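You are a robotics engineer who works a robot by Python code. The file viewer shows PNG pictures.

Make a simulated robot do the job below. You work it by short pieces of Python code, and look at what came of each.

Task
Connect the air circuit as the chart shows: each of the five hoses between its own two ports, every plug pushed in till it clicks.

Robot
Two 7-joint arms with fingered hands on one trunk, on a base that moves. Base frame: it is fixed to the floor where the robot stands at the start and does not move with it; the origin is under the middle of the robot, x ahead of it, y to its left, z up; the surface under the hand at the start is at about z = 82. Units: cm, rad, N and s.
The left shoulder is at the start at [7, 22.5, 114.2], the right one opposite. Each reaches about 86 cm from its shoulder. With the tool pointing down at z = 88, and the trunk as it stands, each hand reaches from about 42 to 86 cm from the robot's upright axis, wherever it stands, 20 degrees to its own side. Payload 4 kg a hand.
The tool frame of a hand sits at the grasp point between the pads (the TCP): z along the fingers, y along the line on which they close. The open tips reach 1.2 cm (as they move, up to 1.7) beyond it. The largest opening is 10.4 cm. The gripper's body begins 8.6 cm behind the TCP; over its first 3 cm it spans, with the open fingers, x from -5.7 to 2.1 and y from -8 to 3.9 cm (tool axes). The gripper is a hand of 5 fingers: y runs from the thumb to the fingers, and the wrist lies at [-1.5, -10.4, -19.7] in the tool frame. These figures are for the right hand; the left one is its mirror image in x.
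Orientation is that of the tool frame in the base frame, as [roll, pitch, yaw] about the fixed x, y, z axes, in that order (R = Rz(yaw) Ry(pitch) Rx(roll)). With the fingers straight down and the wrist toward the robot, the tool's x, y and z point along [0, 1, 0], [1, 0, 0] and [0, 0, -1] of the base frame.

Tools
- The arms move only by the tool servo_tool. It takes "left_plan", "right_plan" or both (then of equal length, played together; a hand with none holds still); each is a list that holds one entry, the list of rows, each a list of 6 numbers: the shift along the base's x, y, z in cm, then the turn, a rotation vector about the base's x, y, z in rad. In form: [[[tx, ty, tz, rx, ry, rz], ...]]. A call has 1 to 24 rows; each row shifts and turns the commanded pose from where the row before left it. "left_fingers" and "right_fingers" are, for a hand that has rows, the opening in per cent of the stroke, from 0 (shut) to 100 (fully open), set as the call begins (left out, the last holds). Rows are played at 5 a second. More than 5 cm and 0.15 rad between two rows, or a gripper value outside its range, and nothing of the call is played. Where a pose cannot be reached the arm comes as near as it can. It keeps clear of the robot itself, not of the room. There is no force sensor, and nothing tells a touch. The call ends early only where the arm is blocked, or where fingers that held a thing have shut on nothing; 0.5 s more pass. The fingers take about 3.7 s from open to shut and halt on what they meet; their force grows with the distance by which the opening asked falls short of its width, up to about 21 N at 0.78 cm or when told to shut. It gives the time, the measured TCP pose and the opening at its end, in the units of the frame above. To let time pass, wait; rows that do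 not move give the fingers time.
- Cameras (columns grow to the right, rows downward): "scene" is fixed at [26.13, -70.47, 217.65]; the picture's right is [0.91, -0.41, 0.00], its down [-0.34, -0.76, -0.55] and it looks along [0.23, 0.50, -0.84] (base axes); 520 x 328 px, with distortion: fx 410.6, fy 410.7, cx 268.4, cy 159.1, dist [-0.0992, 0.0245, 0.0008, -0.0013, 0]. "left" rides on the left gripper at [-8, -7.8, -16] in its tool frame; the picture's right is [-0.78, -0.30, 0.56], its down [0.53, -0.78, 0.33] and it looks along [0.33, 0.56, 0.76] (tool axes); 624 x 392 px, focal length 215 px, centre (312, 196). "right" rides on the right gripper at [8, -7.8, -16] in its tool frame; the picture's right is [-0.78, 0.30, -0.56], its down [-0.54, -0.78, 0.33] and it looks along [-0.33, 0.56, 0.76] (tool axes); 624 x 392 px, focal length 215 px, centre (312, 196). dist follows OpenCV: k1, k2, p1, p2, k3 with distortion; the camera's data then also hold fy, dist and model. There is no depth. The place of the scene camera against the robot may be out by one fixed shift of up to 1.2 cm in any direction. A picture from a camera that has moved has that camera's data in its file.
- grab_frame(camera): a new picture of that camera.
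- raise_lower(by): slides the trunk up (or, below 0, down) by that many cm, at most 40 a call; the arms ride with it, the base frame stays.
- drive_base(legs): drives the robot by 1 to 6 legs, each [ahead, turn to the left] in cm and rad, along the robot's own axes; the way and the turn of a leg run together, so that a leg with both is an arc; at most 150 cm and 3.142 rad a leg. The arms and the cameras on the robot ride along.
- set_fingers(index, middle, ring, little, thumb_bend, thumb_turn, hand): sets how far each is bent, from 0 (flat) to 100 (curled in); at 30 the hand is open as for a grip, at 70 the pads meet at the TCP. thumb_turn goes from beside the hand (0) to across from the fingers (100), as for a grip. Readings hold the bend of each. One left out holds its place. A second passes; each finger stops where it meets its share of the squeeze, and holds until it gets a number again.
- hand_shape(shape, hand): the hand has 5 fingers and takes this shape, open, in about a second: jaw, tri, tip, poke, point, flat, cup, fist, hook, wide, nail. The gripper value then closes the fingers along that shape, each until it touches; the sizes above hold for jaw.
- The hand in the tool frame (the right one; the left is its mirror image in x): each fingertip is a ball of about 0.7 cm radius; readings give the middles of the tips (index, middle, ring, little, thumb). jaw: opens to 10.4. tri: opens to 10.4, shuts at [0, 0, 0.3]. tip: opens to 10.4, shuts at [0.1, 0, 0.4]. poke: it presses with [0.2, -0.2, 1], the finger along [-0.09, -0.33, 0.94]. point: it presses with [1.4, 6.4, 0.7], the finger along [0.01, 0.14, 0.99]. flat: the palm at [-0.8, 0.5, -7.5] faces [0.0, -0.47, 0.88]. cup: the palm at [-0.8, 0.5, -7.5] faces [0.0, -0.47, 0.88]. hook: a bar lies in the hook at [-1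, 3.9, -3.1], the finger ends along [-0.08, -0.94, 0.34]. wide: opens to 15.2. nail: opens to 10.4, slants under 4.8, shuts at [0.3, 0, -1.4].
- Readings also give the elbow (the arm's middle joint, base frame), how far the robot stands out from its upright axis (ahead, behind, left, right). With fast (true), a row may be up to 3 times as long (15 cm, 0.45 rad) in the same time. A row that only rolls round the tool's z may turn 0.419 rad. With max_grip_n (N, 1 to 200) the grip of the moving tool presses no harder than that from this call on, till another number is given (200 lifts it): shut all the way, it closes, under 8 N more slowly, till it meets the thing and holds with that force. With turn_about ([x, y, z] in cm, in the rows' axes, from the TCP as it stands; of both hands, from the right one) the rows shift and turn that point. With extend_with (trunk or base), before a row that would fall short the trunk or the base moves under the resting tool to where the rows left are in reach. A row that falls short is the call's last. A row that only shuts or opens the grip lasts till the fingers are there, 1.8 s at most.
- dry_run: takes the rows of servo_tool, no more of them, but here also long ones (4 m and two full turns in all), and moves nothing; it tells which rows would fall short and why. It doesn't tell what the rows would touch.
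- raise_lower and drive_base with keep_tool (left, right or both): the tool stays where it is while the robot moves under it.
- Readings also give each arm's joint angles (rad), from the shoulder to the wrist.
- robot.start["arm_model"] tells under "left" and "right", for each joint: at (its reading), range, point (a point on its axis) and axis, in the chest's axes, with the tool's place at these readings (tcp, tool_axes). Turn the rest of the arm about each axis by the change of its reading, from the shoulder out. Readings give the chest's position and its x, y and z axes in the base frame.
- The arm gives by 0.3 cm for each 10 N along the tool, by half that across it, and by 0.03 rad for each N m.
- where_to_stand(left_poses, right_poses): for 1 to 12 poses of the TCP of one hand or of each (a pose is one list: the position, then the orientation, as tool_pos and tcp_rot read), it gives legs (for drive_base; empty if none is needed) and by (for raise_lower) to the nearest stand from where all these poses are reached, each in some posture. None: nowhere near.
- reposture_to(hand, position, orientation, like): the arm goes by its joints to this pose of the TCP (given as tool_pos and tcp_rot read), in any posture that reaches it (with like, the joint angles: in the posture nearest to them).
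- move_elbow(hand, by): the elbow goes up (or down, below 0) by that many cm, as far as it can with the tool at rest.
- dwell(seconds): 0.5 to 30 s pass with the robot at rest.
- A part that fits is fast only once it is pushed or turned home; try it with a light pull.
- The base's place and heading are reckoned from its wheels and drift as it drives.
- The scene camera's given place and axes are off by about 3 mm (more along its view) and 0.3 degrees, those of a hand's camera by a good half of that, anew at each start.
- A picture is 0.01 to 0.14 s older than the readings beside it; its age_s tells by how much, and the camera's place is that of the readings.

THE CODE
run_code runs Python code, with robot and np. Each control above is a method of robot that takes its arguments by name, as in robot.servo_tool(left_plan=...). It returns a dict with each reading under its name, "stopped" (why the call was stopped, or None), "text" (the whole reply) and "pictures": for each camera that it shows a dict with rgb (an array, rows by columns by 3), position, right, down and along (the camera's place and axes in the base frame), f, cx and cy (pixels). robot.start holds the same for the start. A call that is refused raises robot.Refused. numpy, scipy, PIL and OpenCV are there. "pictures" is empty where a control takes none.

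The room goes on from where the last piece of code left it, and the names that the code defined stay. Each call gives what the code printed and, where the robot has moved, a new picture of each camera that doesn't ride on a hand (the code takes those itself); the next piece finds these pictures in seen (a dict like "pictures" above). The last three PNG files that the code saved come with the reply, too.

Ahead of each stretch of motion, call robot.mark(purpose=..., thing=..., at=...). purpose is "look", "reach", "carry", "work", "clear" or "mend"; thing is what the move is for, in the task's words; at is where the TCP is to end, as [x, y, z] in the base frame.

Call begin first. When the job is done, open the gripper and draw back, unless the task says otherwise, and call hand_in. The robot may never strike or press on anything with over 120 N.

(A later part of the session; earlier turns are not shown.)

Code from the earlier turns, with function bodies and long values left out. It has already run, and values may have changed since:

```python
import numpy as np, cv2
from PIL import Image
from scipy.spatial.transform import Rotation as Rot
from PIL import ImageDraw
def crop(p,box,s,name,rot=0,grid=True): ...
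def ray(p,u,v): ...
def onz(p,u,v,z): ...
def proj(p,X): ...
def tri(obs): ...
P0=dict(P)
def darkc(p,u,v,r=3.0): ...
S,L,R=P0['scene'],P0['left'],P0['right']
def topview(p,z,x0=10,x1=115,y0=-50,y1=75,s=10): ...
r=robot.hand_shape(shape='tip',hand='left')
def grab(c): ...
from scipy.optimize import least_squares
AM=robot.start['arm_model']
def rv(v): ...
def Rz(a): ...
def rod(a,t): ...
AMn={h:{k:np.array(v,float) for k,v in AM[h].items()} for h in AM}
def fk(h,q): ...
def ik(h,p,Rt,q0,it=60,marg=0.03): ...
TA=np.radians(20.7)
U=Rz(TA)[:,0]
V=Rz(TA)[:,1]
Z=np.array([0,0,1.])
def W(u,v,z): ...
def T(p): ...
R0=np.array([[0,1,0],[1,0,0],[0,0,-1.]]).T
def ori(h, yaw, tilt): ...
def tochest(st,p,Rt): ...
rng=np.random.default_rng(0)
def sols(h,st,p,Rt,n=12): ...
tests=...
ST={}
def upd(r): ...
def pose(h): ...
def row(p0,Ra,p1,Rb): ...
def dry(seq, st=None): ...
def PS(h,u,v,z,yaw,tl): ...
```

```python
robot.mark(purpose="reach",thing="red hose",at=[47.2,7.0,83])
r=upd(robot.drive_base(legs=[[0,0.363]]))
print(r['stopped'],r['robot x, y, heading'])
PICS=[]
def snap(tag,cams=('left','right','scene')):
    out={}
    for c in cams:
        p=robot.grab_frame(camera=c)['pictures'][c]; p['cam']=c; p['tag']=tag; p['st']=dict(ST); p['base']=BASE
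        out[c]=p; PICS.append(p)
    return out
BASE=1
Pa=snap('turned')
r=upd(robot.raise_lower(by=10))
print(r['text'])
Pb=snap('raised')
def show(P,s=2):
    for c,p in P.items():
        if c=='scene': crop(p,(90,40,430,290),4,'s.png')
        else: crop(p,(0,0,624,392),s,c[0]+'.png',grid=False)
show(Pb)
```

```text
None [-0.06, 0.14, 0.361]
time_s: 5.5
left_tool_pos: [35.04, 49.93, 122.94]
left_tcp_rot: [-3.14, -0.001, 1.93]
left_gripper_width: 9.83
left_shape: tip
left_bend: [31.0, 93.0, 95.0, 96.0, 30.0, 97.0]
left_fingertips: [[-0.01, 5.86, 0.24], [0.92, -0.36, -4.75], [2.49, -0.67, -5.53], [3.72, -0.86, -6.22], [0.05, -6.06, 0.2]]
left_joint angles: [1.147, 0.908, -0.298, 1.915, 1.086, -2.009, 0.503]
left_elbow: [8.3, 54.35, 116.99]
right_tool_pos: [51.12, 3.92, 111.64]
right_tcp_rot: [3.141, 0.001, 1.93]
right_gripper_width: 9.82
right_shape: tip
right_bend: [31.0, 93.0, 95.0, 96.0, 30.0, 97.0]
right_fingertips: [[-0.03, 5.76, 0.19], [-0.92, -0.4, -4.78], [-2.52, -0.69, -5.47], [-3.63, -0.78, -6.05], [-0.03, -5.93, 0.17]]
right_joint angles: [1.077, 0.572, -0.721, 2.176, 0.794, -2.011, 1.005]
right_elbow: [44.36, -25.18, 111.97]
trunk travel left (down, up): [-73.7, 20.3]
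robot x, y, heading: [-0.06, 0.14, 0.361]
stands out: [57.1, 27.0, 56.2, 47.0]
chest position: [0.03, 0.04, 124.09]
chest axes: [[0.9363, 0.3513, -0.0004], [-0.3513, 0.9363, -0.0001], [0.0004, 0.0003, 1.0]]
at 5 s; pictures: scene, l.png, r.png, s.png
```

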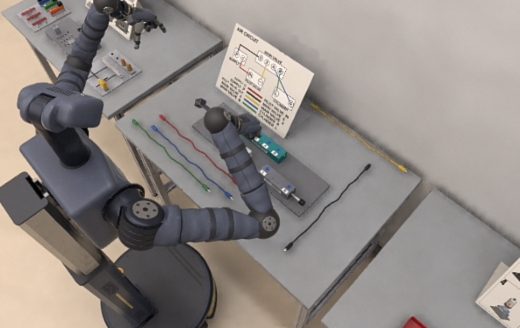

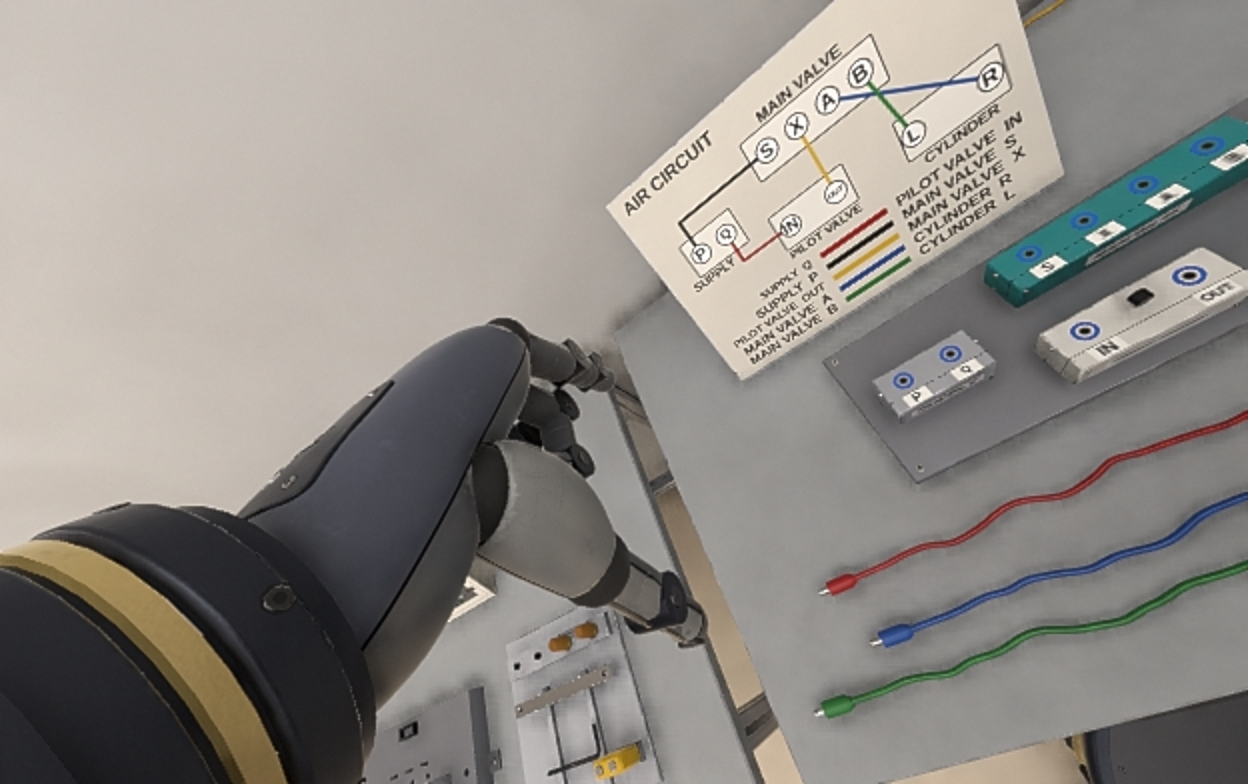

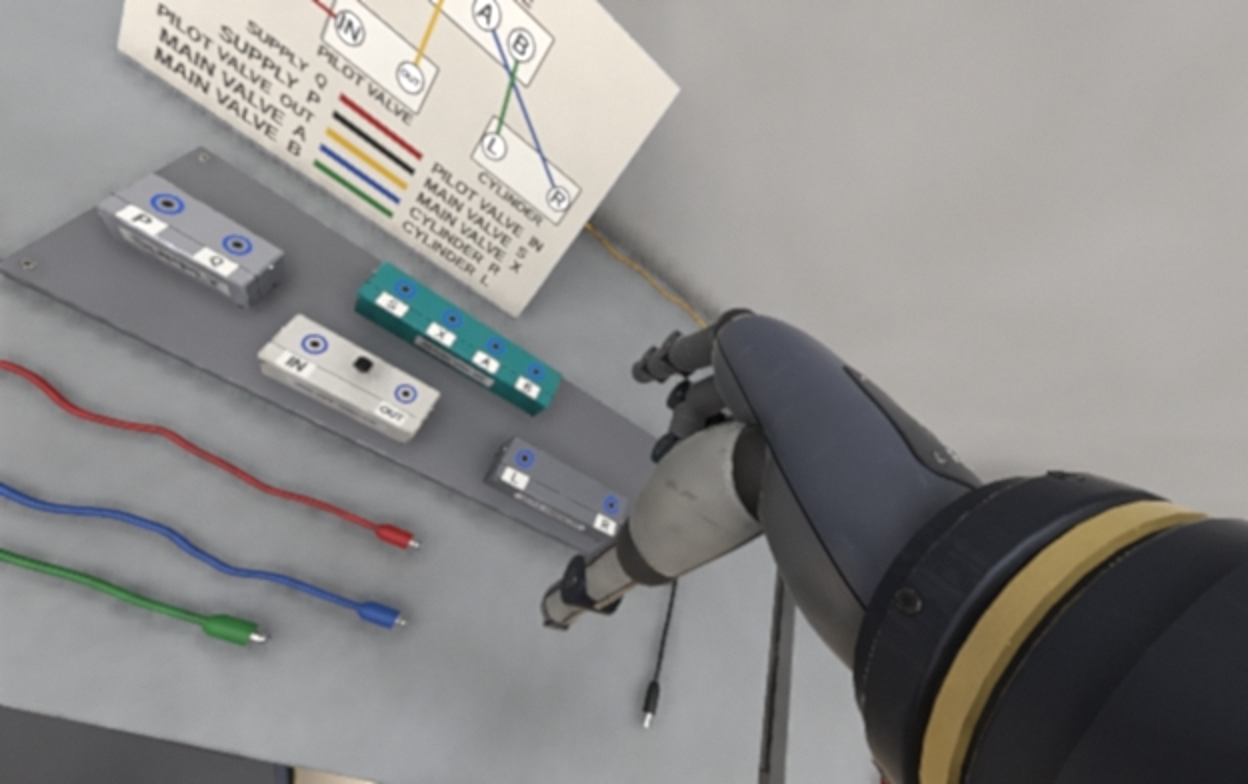

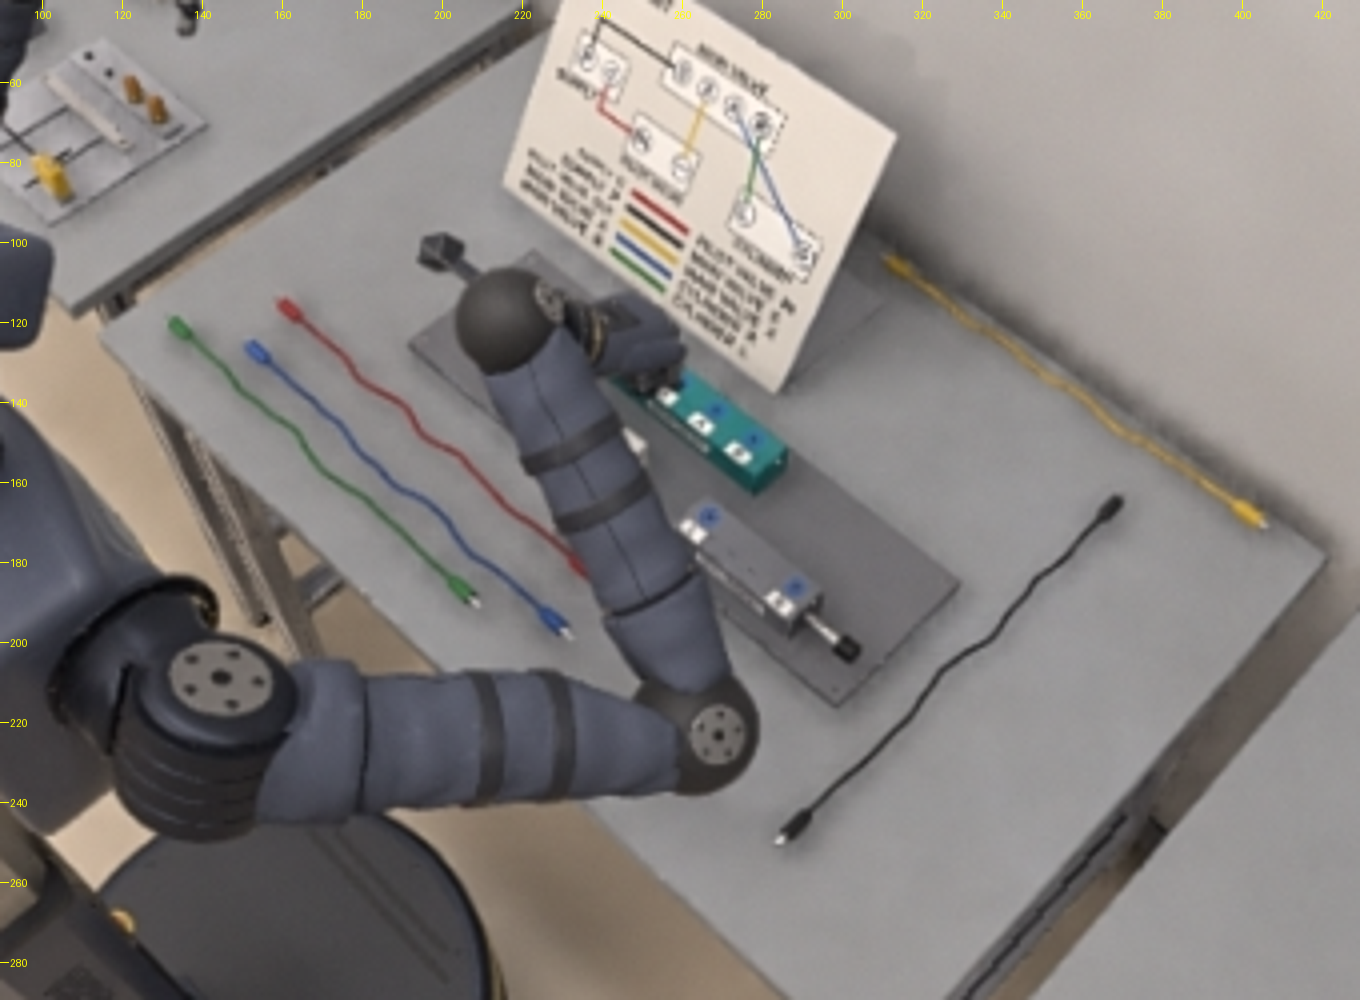

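```python
from scipy.ndimage import map_coordinates, gaussian_filter
from scipy.optimize import minimize
for c in ('left','right'):
    P0[c]['cam']=c;P0[c]['tag']='start';P0[c]['base']=0;P0[c]['st']={k:v for k,v in robot.start.items() if k!='pictures'}; PICS.insert(0,P0[c])
def projN(p,X):
    q=np.asarray(X,float)-p['position']; z=q@p['along']; x=(q@p['right'])/z; y=(q@p['down'])/z
    if 'dist' in p:
        k1,k2,p1,p2,k3=p['dist']; r2=x*x+y*y; f=1+k1*r2+k2*r2*r2
        x,y=x*f+2*p1*x*y+p2*(r2+2*x*x), y*f+p1*(r2+2*y*y)+2*p2*x*y
    return np.stack([p['cx']+p['f']*x,p['cy']+p['f']*y],-1)
def samp(p,uv,order=1):
    im=p['rgb'].astype(float)
    return np.stack([map_coordinates(im[...,k],[uv[...,1],uv[...,0]],order=order,mode='nearest') for k in range(3)],-1)
PORT={k:W(u,v,87.2) for k,(u,v) in dict(P=(60.4,18.1),Q=(60.5,13.1),S=(65.8,1.65),X=(65.9,-3.3),A=(65.9,-8.3),B=(65.9,-13.3),IN=(56.5,4.0),OUT=(56.6,-4.05),L=(56.8,-16.5),R=(56.9,-27.2)).items()}
ang=np.linspace(0,2*np.pi,32,endpoint=False); circ=np.stack([np.cos(ang),np.sin(ang),0*ang],-1)
def findport(p,X,rng_=1.3):
    if (X-p['position'])@p['along']<3: return None
    uv=projN(p,X+1.1*circ)
    if uv.min()<1 or uv[:,0].max()>622 or uv[:,1].max()>390: return None
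    g=np.arange(-rng_,rng_+.01,.1); C=X+np.stack(np.meshgrid(g,g,[0]),-1).reshape(-1,3)
    def bl(r):
        s=samp(p,projN(p,C[:,None]+r*circ)); return s[...,2]-s[...,1]
    b=bl(0.8); sc=np.percentile(b,25,axis=1)+b.mean(1)-bl(1.3).mean(1); i=sc.argmax()
    if np.percentile(b[i],8)<18: return None
    D=np.concatenate([r*circ[:16] for r in np.arange(0.45,1.21,0.075)])
    def res(c):
        cc=C[i]+[c[0],c[1],0]; return (samp(p,projN(p,cc+D))-samp(p,projN(p,cc-D))).ravel()
    o=least_squares(res,[0,0],diff_step=None,x_scale=.1,jac=lambda c:np.stack([(res(c+e)-res(c-e))/0.06 for e in np.eye(2)*.03],1),loss='soft_l1',f_scale=15)
    rms=np.sqrt((o.fun**2).mean())
    if rms>16: return None
    return projN(p,C[i]+[o.x[0],o.x[1],0]),rms
CAL={'left':np.zeros(6),'right':np.zeros(6)}; BOFF={}
def corr(p,cal=None,b=None,e=None):
    # camera with mount correction (in camera axes), base offset and own noise
    cal=CAL[p['cam']] if cal is None else cal
    M=np.stack([p['right'],p['down'],p['along']],1); pos=p['position']+M@cal[:3]; M=M@rv(cal[3:])
    if e is not None: pos=pos+e[:3]; M=rv(e[3:])@M
    if b is not None: pos=Rz(b[2])@pos+[b[0],b[1],0]; M=Rz(b[2])@M
    q=dict(p); q.update(position=pos,right=M[:,0],down=M[:,1],along=M[:,2],cx=p['cx']-0.5,cy=p['cy']-0.5); return q
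def detect(p):
    p['obs']={}
    q=corr(p,b=BOFF.get(p['base']) if p['base']!=BASE else None)
    for k,X in PORT.items():
        if k in USED: continue
        f=findport(q,X)
        if f: p['obs'][k]=f[0]
    return p['obs']
USED=set()
SP,SR=0.04,0.0012
def bundle(verbose=True):
    global PORT
    pics=[p for p in PICS if p['cam']!='scene' and p.get('obs')]
    keys=list(PORT); bases=sorted({p['base'] for p in pics}-{BASE})
    n0=12+3*len(keys); n1=n0+3*len(bases)
    def res(x):
        cal={'left':x[:6],'right':x[6:12]}; Xs=x[12:n0].reshape(-1,3); out=[]
        for i,p in enumerate(pics):
            b=x[n0+3*bases.index(p['base']):][:3] if p['base']!=BASE else None
            e=x[n1+6*i:][:6]; q=corr(p,cal[p['cam']],b,e)
            ks=list(p['obs']); out.append(((projN(q,Xs[[keys.index(k) for k in ks]])-np.array([p['obs'][k] for k in ks]))/0.2).ravel())
        out.append((x[n1:].reshape(-1,6)/([SP]*3+[SR]*3)).ravel())
        out.append(x[:12]/(([.15]*3+[.003]*3)*2)); out.append((x[n0:n1].reshape(-1,3)/[1,1,.02]).ravel())
        out.append((Xs[:,2]-Xs[:,2].mean())/0.03)
        return np.concatenate(out)
    x0=np.r_[CAL['left'],CAL['right'],np.array([PORT[k] for k in keys]).ravel(),np.zeros(3*len(bases)+6*len(pics))]
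    o=least_squares(res,x0,loss='soft_l1',f_scale=2,x_scale='jac',max_nfev=15); x=o.x
    CAL['left'],CAL['right']=x[:6],x[6:12]
    for i,k in enumerate(keys): PORT[k]=x[12+3*i:][:3]
    for i,b in enumerate(bases): BOFF[b]=x[n0+3*i:][:3]
    sd=np.sqrt(np.diag(np.linalg.inv(o.jac.T@o.jac)))
    j=0
    for i,p in enumerate(pics):
        p['e']=x[n1+6*i:][:6]; n=2*len(p['obs'])
        if verbose: print(p['tag'],p['cam'],len(p['obs']),'rms px',round(.2*np.sqrt((o.fun[j:j+n]**2).mean()),2),p['e'][:3].round(2),(p['e'][3:]*1000).round(1))
        j+=n
    print('cal',{k:(v[:3].round(2),(v[3:]*1000).round(1)) for k,v in CAL.items()},BOFF,'sd',sd[12:15].round(2))
    print({k:T(v).round(2).tolist() for k,v in PORT.items()})
for p in PICS:
    if p['cam']!='scene': detect(p)
bundle()
```

```text
start right 6 rms px 0.13 [-0.06 -0.01  0.03] [ 0.6  0.8 -0.4]
start left 10 rms px 0.09 [ 0.08 -0.01 -0.06] [ 0.5 -1.5 -0.6]
turned left 6 rms px 0.06 [ 0.02 -0.   -0.  ] [-0.  -0.4  1. ]
turned right 9 rms px 0.05 [-0.03 -0.01  0.01] [0.1 0.8 0.6]
raised left 8 rms px 0.06 [-0.01  0.02 -0.03] [2.5 1.2 1. ]
raised right 10 rms px 0.08 [-0.04 -0.03  0.04] [-0.6  1.   0.5]
cal {'left': (array([ 0.01, -0.04,  0.13]), array([-0.3, -1.1,  0.1])), 'right': (array([-0.3 ,  0.07, -0.12]), array([-1. , -1.5, -0.8]))} {0: array([ 0.054, -0.026, -0.001])} sd [0.18 0.15 0.24]
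{'P': [60.53, 18.03, 87.18], 'Q': [60.61, 13.04, 87.19], 'S': [65.79, 1.67, 87.21], 'X': [65.86, -3.31, 87.2], 'A': [65.94, -8.28, 87.22], 'B': [66.02, -13.25, 87.22], 'IN': [56.47, 4.0, 87.2], 'OUT': [56.62, -3.98, 87.17], 'L': [56.84, -16.4, 87.21], 'R': [57.03, -27.3, 87.24]}
at 5 s; pictures: none, as the robot has not moved
```

```python
SP,SR=0.06,0.0015
def cam(p):
    if p['cam']=='scene': return p
    return corr(p,b=BOFF.get(p['base']) if p['base']!=BASE else None,e=p.get('e'))
DIM=dict(r=0.75,L=2.5,Lt=3.2,rn=0.33,pin=1.15,rp=0.2)
def basis(a):
    a=a/np.linalg.norm(a); b=np.cross(a,[0.3,0.2,0.93] if abs(a[2])<.8 else [1,0,0]); b/=np.linalg.norm(b); return a,b,np.cross(a,b)
a24=np.linspace(0,2*np.pi,36,endpoint=False)
def rings(F,a,prof):
    a,b,c=basis(a); cc=np.outer(np.cos(a24),b)+np.outer(np.sin(a24),c)
    return np.concatenate([F-a*s+r*cc for s,r in prof])
def hull(q,X):
    uv=projN(q,X); return uv[cv2.convexHull(uv.astype('f4'),returnPoints=False)[:,0]]
def body(q,F,a,D=None):
    D=D or DIM; return hull(q,rings(F,a,[(0,D['r']),(D['L'],D['r']),(D['Lt'],D['rn'])]))
def pinh(q,F,a,D=None):
    D=D or DIM; return hull(q,rings(F,a,[(0,D['rp']),(-D['pin'],D['rp'])]))
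def sdf(H,pts):
    e=np.roll(H,-1,0)-H; l=np.linalg.norm(e,axis=1); ok=l>1e-6; n=np.stack([e[:,1],-e[:,0]],1)[ok]/l[ok,None]; H=H[ok]
    if ((H.mean(0)-H)*n).sum()>0: n=-n
    return (pts@n.T-(H*n).sum(1)).max(1)
def colf(rgb,col):
    r,g,b=[rgb[...,k].astype(float) for k in range(3)]
    return {'red':r-(g+b)/2,'blue':b-r,'green':g-(r+b)/2,'yellow':(r+g)/2-b,'black':-(r+g+b)/3}[col]
def overlay(items,name,half=28,s=9):
    ims=[]
    for p,F,a,*ex in items:
        q=cam(p); c=projN(q,F-0.8*a); d=(F-q['position'])@q['along']; hf=int(max(12,3.6*q['f']/d)); x0,y0=int(c[0])-hf,int(c[1])-hf; sc=520/(2*hf)
        im=Image.fromarray(p['rgb']).crop((x0,y0,x0+2*hf,y0+2*hf)).resize((520,520),Image.BICUBIC); dr=ImageDraw.Draw(im)
        tf=lambda H:[tuple(v) for v in (H-[x0,y0]+.5)*sc]
        for H in (body(q,F,a),pinh(q,F,a)): dr.line(tf(np.vstack([H,H[:1]])),fill=(0,255,255))
        for X in (ex[0] if ex else []):
            u,v=tf(projN(q,X)[None])[0]; dr.line([(u-5,v),(u+5,v)],fill=(255,0,255)); dr.line([(u,v-5),(u,v+5)],fill=(255,0,255))
        dr.text((3,3),f"{p['tag']} {p['cam']} x0={x0} y0={y0} sc={sc:.2f}",fill=(255,255,0)); ims.append(im)
    n=min(3,len(ims)); out=Image.new('RGB',(520*n,520*((len(ims)+n-1)//n)))
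    for i,im in enumerate(ims): out.paste(im,(520*(i%n),520*(i//n)))
    out.save(name)
def fitlying(pics,col,F,yaw,free=('x','y','yaw'),verbose=True):
    # silhouette fit; the plug is dark in one channel against the table
    ch={'red':1,'blue':0,'green':2,'yellow':2,'black':1}[col]
    par=dict(x=F[0],y=F[1],z=F[2],yaw=yaw,**DIM)
    def un(x):
        d=dict(par); d.update(zip(free,x)); return np.array([d['x'],d['y'],d['z']]),Rz(TA+d['yaw'])[:,0],d
    x=np.array([par[k] for k in free])
    for soft in (2.5,1.0,0.6):
        F,a,D=un(x); data=[]
        for p in pics:
            q=cam(p); H=body(q,F,a,D); lo=np.maximum(H.min(0)-9,0).astype(int); hi=np.minimum(H.max(0)+9,[623,391]).astype(int)
            ys,xs=np.mgrid[lo[1]:hi[1]+1,lo[0]:hi[0]+1]; pts=np.stack([xs.ravel(),ys.ravel()],1); d=sdf(H,pts); k=d<2+2*soft; pts=pts[k]; d=d[k]
            g=p['rgb'][pts[:,1],pts[:,0],ch].astype(float); bg=np.median(g[d>1.5]); fg=np.median(g[d<-1])
            cf=colf(p['rgb'],col)[pts[:,1],pts[:,0]]
            al=np.clip((bg-g)/(bg-fg),0,1)
            if col!='black': al=np.where(cf>0.8*np.median(cf[d<-1]),np.maximum(al,0.9),al)
            data.append((q,pts,al))
        def res(x):
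            F,a,D=un(x); out=[]
            for q,pts,al in data:
                d=np.minimum(sdf(body(q,F,a,D),pts),sdf(hull(q,rings(F,a,[(2,.3),(6,.3)])),pts))
                out.append(1/(1+np.exp(np.clip(d/soft*1.7,-30,30)))-al)
            return np.concatenate(out)
        o=least_squares(res,x,loss='soft_l1',f_scale=.3,diff_step=None); x=o.x
    F,a,D=un(x)
    if verbose: print(col,'face',T(F).round(2),'yaw',round(np.degrees(D['yaw']),1),{k:round(D[k],2) for k in free if k in DIM},'rms',np.sqrt((o.fun**2).mean()).round(3))
    return F,a,D
pics=[P0['left'],P0['right'],Pa['right'],Pb['right']]
F,a,D=fitlying(pics,'red',np.array([47.5,5.55,82.9]),-np.pi/2,free=('x','y','z','yaw','r','L','Lt'))
fitlying(pics[1:],'blue',np.array([43,1.4,82.9]),-np.pi/2,free=('x','y','z','yaw','r','L','Lt'))
for k in ('r','L','Lt'): DIM[k]=D[k]
F2,a2,_=fitlying([Pa['left'],Pb['left']],'red',onz(cam(Pb['left']),415,294,F[2]),np.pi/2)
overlay([(p,F,a) for p in pics]+[(p,F2,a2) for p in (Pa['left'],Pb['left'])],'a.png')
```

```text
red face [ 46.39 -11.37  82.72] yaw -89.2 {'r': np.float64(0.73), 'L': np.float64(2.32), 'Lt': np.float64(3.15)} rms 0.127
blue face [ 40.59 -13.59  82.74] yaw -89.0 {'r': np.float64(0.74), 'L': np.float64(2.32), 'Lt': np.float64(3.06)} rms 0.119
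red face [45.53 36.43 82.72] yaw 91.1 {} rms 0.1
at 5 s; pictures: a.png
```

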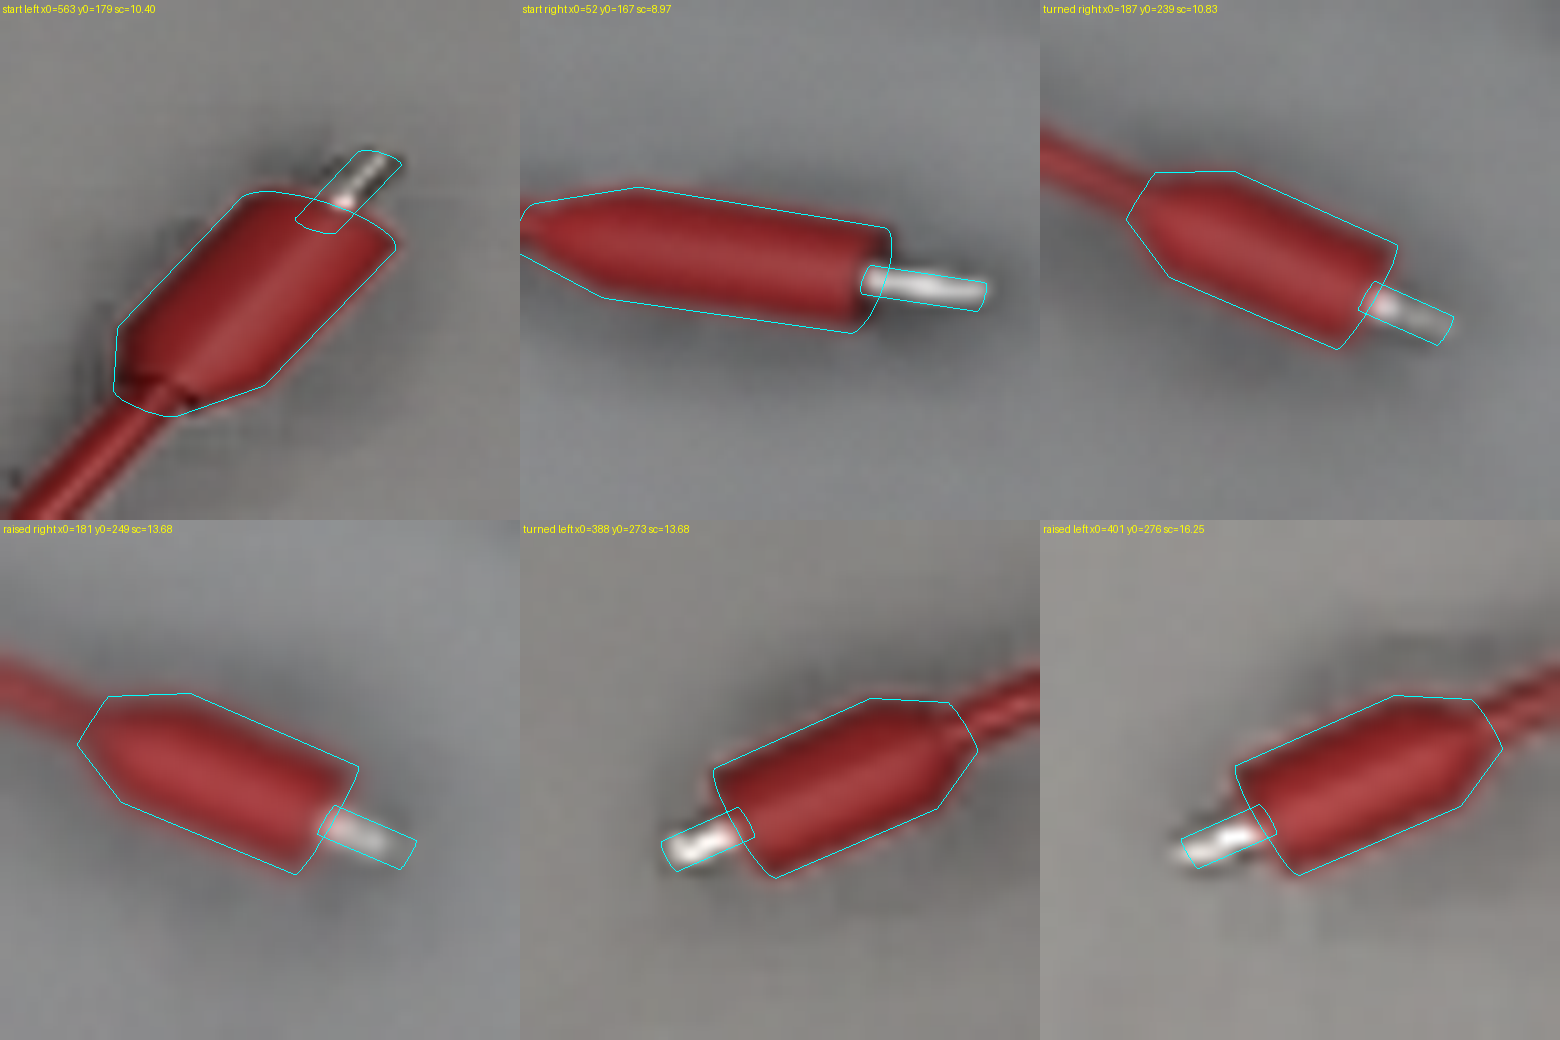

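```python
DIM.update(r=0.72,L=2.3,Lt=3.1,pin=1.2)
from scipy.spatial.transform import Slerp, RotationSpline
from scipy.interpolate import PchipInterpolator
CMD={h:pose(h) for h in ('left','right')}
def plan(way,vmax=3.5,wmax=0.12,nmin=1):
    # way: {hand:[(p,R),...]} same number of waypoints; smooth, synchronous path
    K=len(next(iter(way.values()))); full={h:[CMD[h]]+list(l) for h,l in way.items()}
    seg=[max(max(np.linalg.norm(f[k+1][0]-f[k][0])/vmax,Rot.from_matrix(f[k+1][1]@f[k][1].T).magnitude()/wmax) for f in full.values())+1e-3 for k in range(K)]
    t=np.r_[0,np.cumsum(seg)]; n=max(nmin,int(np.ceil(t[-1]+ (1 if t[-1]>1.5 else 0))))
    while True:
        w=np.ones(n)
        if n>=3: w[0]=w[-1]=0.5
        s=np.r_[0,np.cumsum(w)]; s=np.clip(s/s[-1]*t[-1],0,t[-1]); out={}
        for h,f in full.items():
            Pp=PchipInterpolator(t,np.array([a[0] for a in f]))(s); Rs=Slerp(t,Rot.from_matrix([a[1] for a in f]))(s).as_matrix()
            out[h]=[row(Pp[i],Rs[i],Pp[i+1],Rs[i+1]) for i in range(n)]
        A=np.concatenate([np.array(v) for v in out.values()])
        if np.linalg.norm(A[:,:3],axis=1).max()<4.9 and np.linalg.norm(A[:,3:],axis=1).max()<0.148: return out
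        n+=1
def rep(hs=('left','right')):
    for h in hs:
        p,Rm=pose(h); print(h,'T',T(p).round(2),'err',T(p-CMD[h][0]).round(2),'rot err',(T(Rot.from_matrix(Rm@CMD[h][1].T).as_rotvec())*1000).round(0),'w',ST[h+'_gripper_width'],'tips',ST[h+'_fingertips'][0],ST[h+'_fingertips'][4],'q',np.round(ST[h+'_joint angles'],2).tolist(),'elb',T(ST[h+'_elbow']).round(0))
def move(left=None,right=None,lf=None,rf=None,vmax=3.5,wmax=0.12,nmin=1,check=True,quiet=False,**kw):
    way={h:(l if isinstance(l,list) else [l]) for h,l in (('left',left),('right',right)) if l is not None}
    rows=plan(way,vmax,wmax,nmin); n=len(next(iter(rows.values())))
    for i in range(0,n,24):
        args={h+'_plan':[v[i:i+24]] for h,v in rows.items()}
        if check:
            t=robot.dry_run(**args)['text']
            if not t.startswith('every row'): print('DRY:',t); raise RuntimeError('not in reach')
        if lf is not None: args['left_fingers']=lf
        if rf is not None: args['right_fingers']=rf
        r=upd(robot.servo_tool(**args,**kw))
        for h,v in rows.items():
            p,Rm=CMD[h]
            for x in v[i:i+24]: p=p+x[:3]; Rm=rv(x[3:])@Rm
            CMD[h]=(p,Rm)
        if r['stopped']:
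            print('STOPPED',r['stopped']); rep(way)
            for h in rows: CMD[h]=pose(h)
            raise RuntimeError('stopped')
    if not quiet: print('rows',n,'t',ST['time_s'],'chest z',ST['chest position'][2]); rep(way)
    return r
PIN=np.array([0,0,0.35])  # pinch point in the tool frame
TH=50
def pickpose(h,F,a,s=1.4,dz=0,th=None):
    ya=np.degrees(np.arctan2(T(a)[1],T(a)[0])); yaw=ya+90 if h=='right' else ya-90
    Rm=ori(h,yaw,TH if th is None else th); return (F-s*a-Rm@PIN+dz*Z,Rm)
PL={'redR':(F,a),'redL':(F2,a2)}
r=move(left=PS('left',47,33,103,1,22),right=PS('right',47.5,-11,99,1,22),lf=38,rf=38)
print(r['pictures'].keys())
Pc=snap('in1')
r=move(left=pickpose('left',*PL['redL'],dz=3.5),right=pickpose('right',*PL['redR'],dz=3.5))
Pd=snap('hover')
for P_ in (Pc,Pd):
    for c in ('left','right'): detect(P_[c])
bundle()
show(Pd)
```

```text
rows 7 t 7.3 chest z 124.13
left T [ 46.99  33.18 103.  ] err [-0.01  0.18  0.  ] rot err [ 3. -5.  2.] w 4.03 tips [0.02, 2.63, 0.47] [-0.05, -2.77, 0.31] q [0.78, 1.12, -0.76, 2.3, 0.63, -1.72, 0.75] elb [ 19.  51. 114.]
right T [ 47.51 -11.07  99.06] err [ 0.01 -0.07  0.06] rot err [ 1. -4.  1.] w 3.95 tips [-0.01, 2.63, 0.41] [-0.08, -2.72, 0.26] q [1.29, 0.48, -1.5, 2.11, 0.63, -1.94, 1.29] elb [ 36. -36. 116.]
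dict_keys([])
rows 6 t 9.0 chest z 124.05
left T [45.56 34.74 86.4 ] err [ 0.   -0.03 -0.04] rot err [ 4.  0. -5.] w 4.07 tips [0.02, 2.63, 0.47] [-0.05, -2.77, 0.31] q [0.59, 0.89, -1.23, 2.04, -0.13, -1.78, 0.76] elb [ 20.  47. 106.]
right T [46.24 -9.73 86.6 ] err [-0.13 -0.03  0.16] rot err [ 2.  0. -4.] w 3.98 tips [-0.01, 2.63, 0.41] [0.01, -2.72, 0.39] q [1.34, 0.05, -2.1, 1.67, 0.7, -1.96, 1.47] elb [ 39. -23. 116.]
start right 6 rms px 0.05 [-0.04  0.01  0.  ] [ 0.6  0.6 -0. ]
start left 10 rms px 0.03 [ 0.04 -0.   -0.01] [ 0.5 -0.9  0.4]
turned left 6 rms px 0.02 [-0.   -0.03  0.01] [-1.  -0.2 -0. ]
turned right 9 rms px 0.03 [-0.02  0.02 -0.06] [-0.2  1.   0.3]
raised left 8 rms px 0.04 [-0.04  0.03 -0.01] [0.8 1.4 0.1]
raised right 10 rms px 0.04 [-0.03 -0.02  0.02] [-0.4  0.6  0.3]
in1 left 2 rms px 0.06 [ 0.02 -0.    0.  ] [-0.  -0.4 -0. ]
in1 right 8 rms px 0.04 [0.05 0.02 0.05] [ 0.  -1.5  0. ]
cal {'left': (array([-0.02, -0.09,  0.13]), array([-1.6, -2.2, -0.6])), 'right': (array([-0.1 ,  0.09, -0.22]), array([-2.7, -2.5, -1.5]))} {0: array([ 0.022,  0.015, -0.004])} sd [0.16 0.13 0.16]
{'P': [60.58, 18.01, 87.08], 'Q': [60.65, 13.0, 87.09], 'S': [65.87, 1.58, 87.08], 'X': [65.95, -3.42, 87.08], 'A': [66.04, -8.43, 87.08], 'B': [66.12, -13.43, 87.08], 'IN': [56.51, 3.92, 87.08], 'OUT': [56.65, -4.09, 87.07], 'L': [56.86, -16.59, 87.08], 'R': [57.06, -27.56, 87.08]}
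at 9 s; pictures: scene, l.png, r.png, s.png
```

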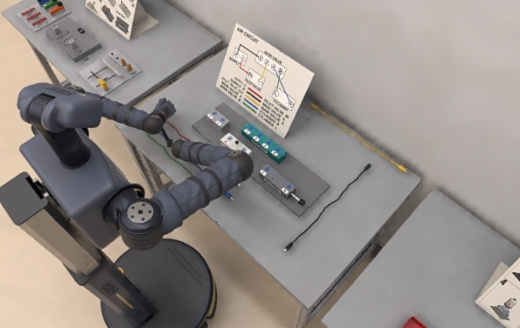

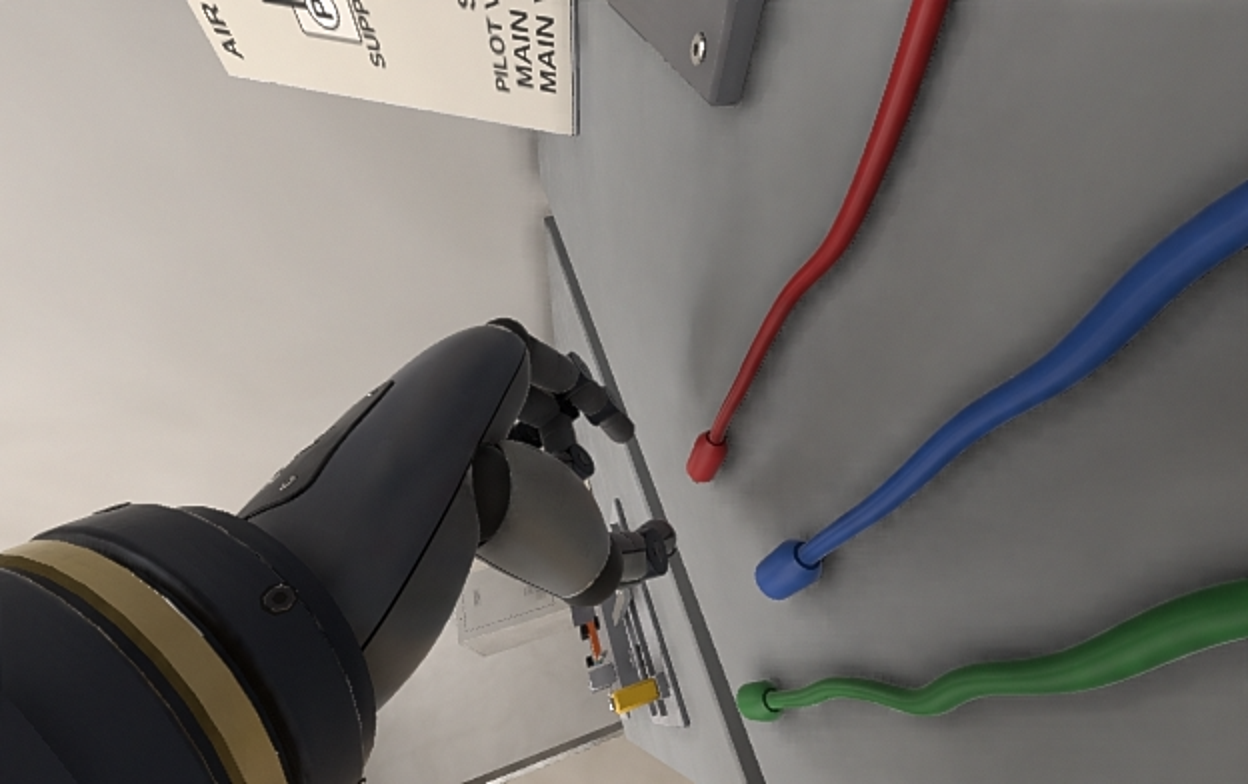

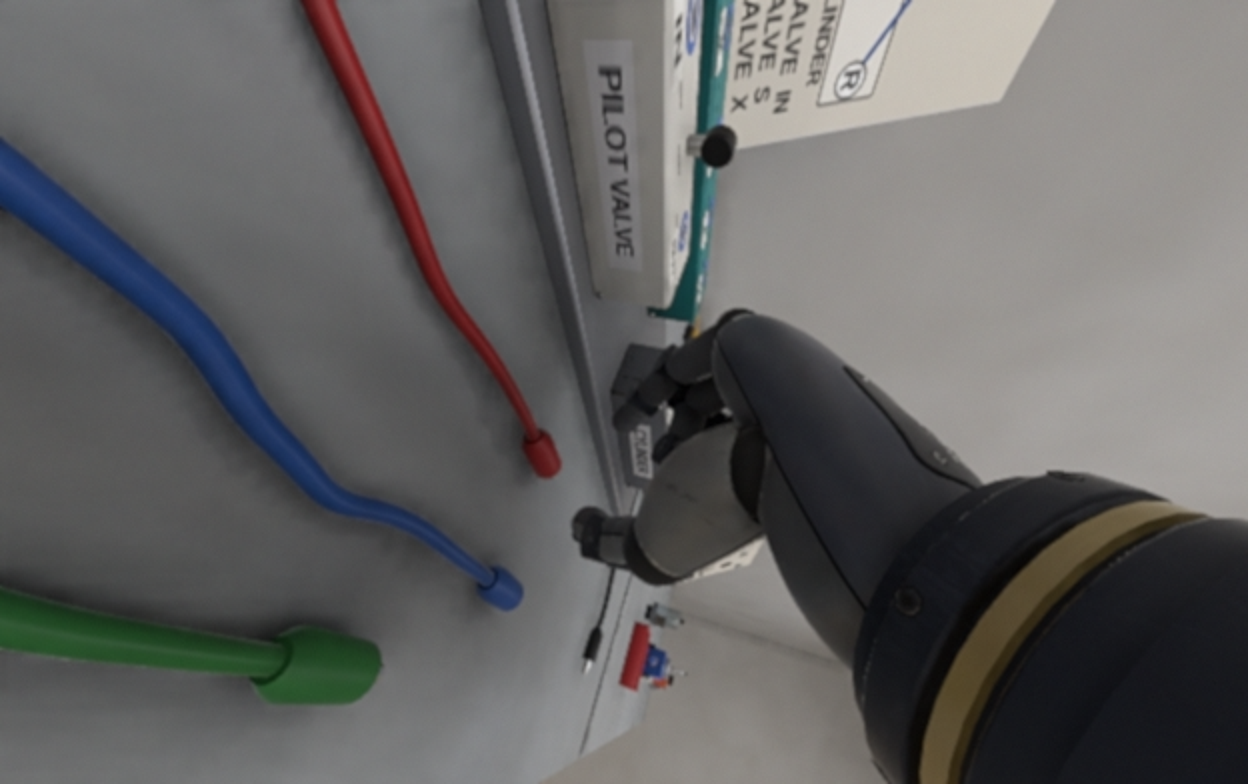

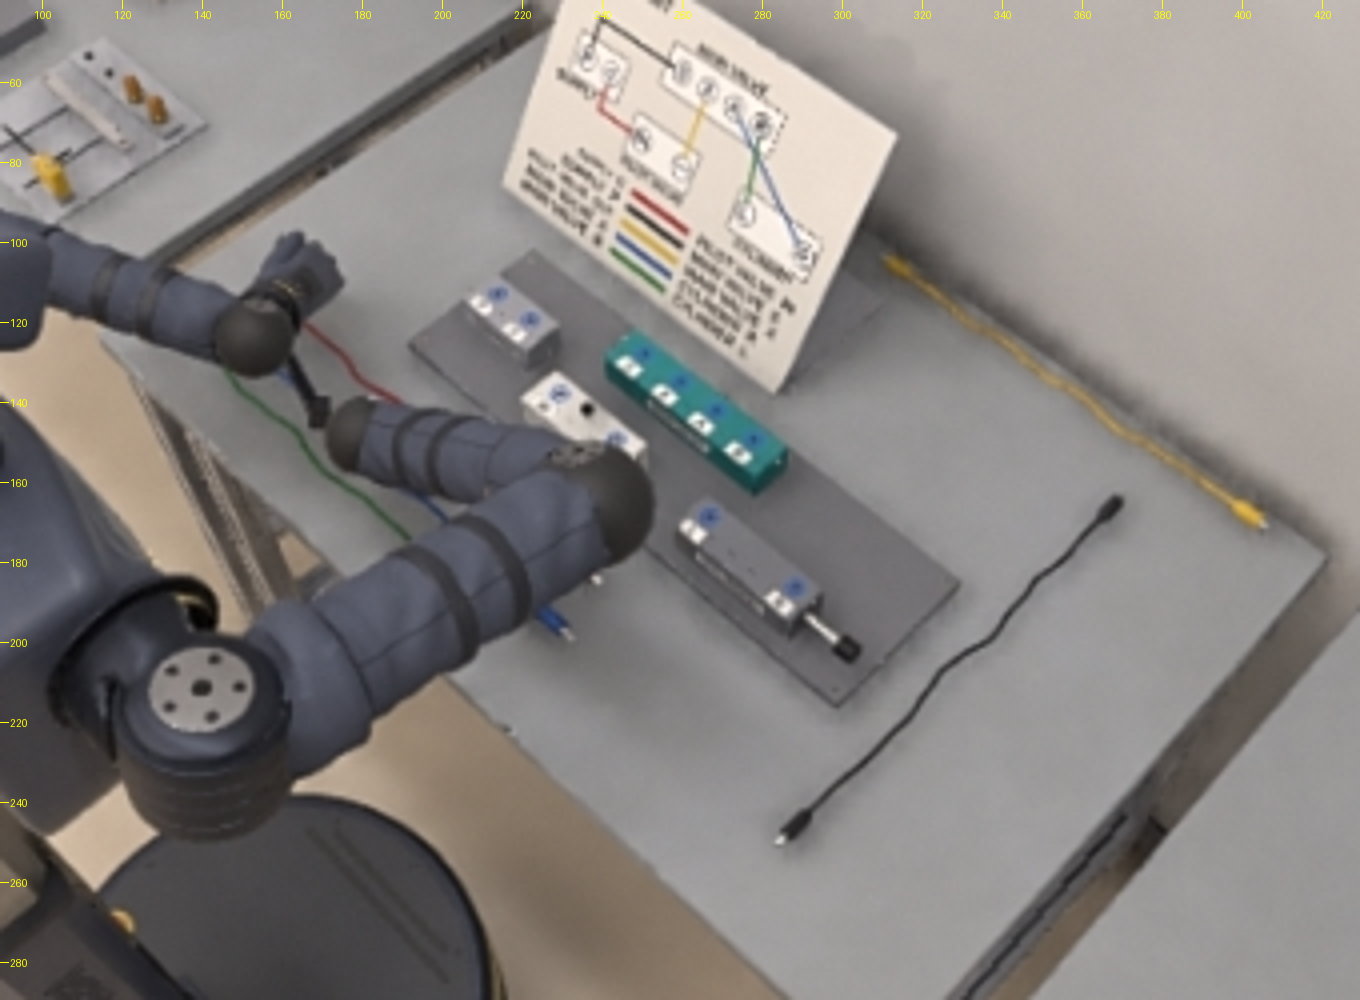

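```python
DIM.update(rn=0.45,Lt=3.0)
FR,aR,_=fitlying([Pa['right'],Pb['right'],Pc['right'],Pd['right']],'red',PL['redR'][0],-np.pi/2,free=('x','y','z','yaw'))
FL,aL,_=fitlying([Pa['left'],Pb['left'],Pc['left'],Pd['left']],'red',PL['redL'][0],np.pi/2,free=('x','y','z','yaw','r'))
def tips(p,h=None):
    h=h or p['cam']; s=p['st']; Rm=Rot.from_euler('xyz',s[h+'_tcp_rot']).as_matrix(); return [np.array(s[h+'_tool_pos'])+Rm@np.array(s[h+'_fingertips'][i]) for i in (0,4)]
overlay([(Pc['right'],FR,aR),(Pd['right'],FR,aR,tips(Pd['right'])),(Pc['left'],FL,aL),(Pd['left'],FL,aL,tips(Pd['left']))],'a.png')
def fingers(p,name,box):
    q=cam(p); s=9; im=Image.fromarray(np.clip(p['rgb']*1.5,0,255).astype('u1')).crop(box); im=im.resize((im.width*s,im.height*s),Image.BICUBIC); d=ImageDraw.Draw(im)
    for X in tips(p):
        c=(projN(q,X)-box[:2]+.5)*s; r_=0.7*q['f']/((X-q['position'])@q['along'])*s; d.ellipse([c[0]-r_,c[1]-r_,c[0]+r_,c[1]+r_],outline=(0,255,255))
    im.save(name)
fingers(Pd['left'],'b.png',(260,170,380,310)); fingers(Pd['right'],'c.png',(244,170,364,310))
print(T(tri([(cam(Pd['right']),359,73),(cam(Pb['right']),181.5,182),(cam(Pb['left']),570,148.5)])[0]))
```

```text
red face [ 46.32 -11.5   82.59] yaw -88.9 {} rms 0.134
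red face [45.49 36.48 82.6 ] yaw 90.5 {'r': np.float64(0.78)} rms 0.185
[56.516 -0.184 88.323]
at 9 s; pictures: a.png, b.png, c.png
```

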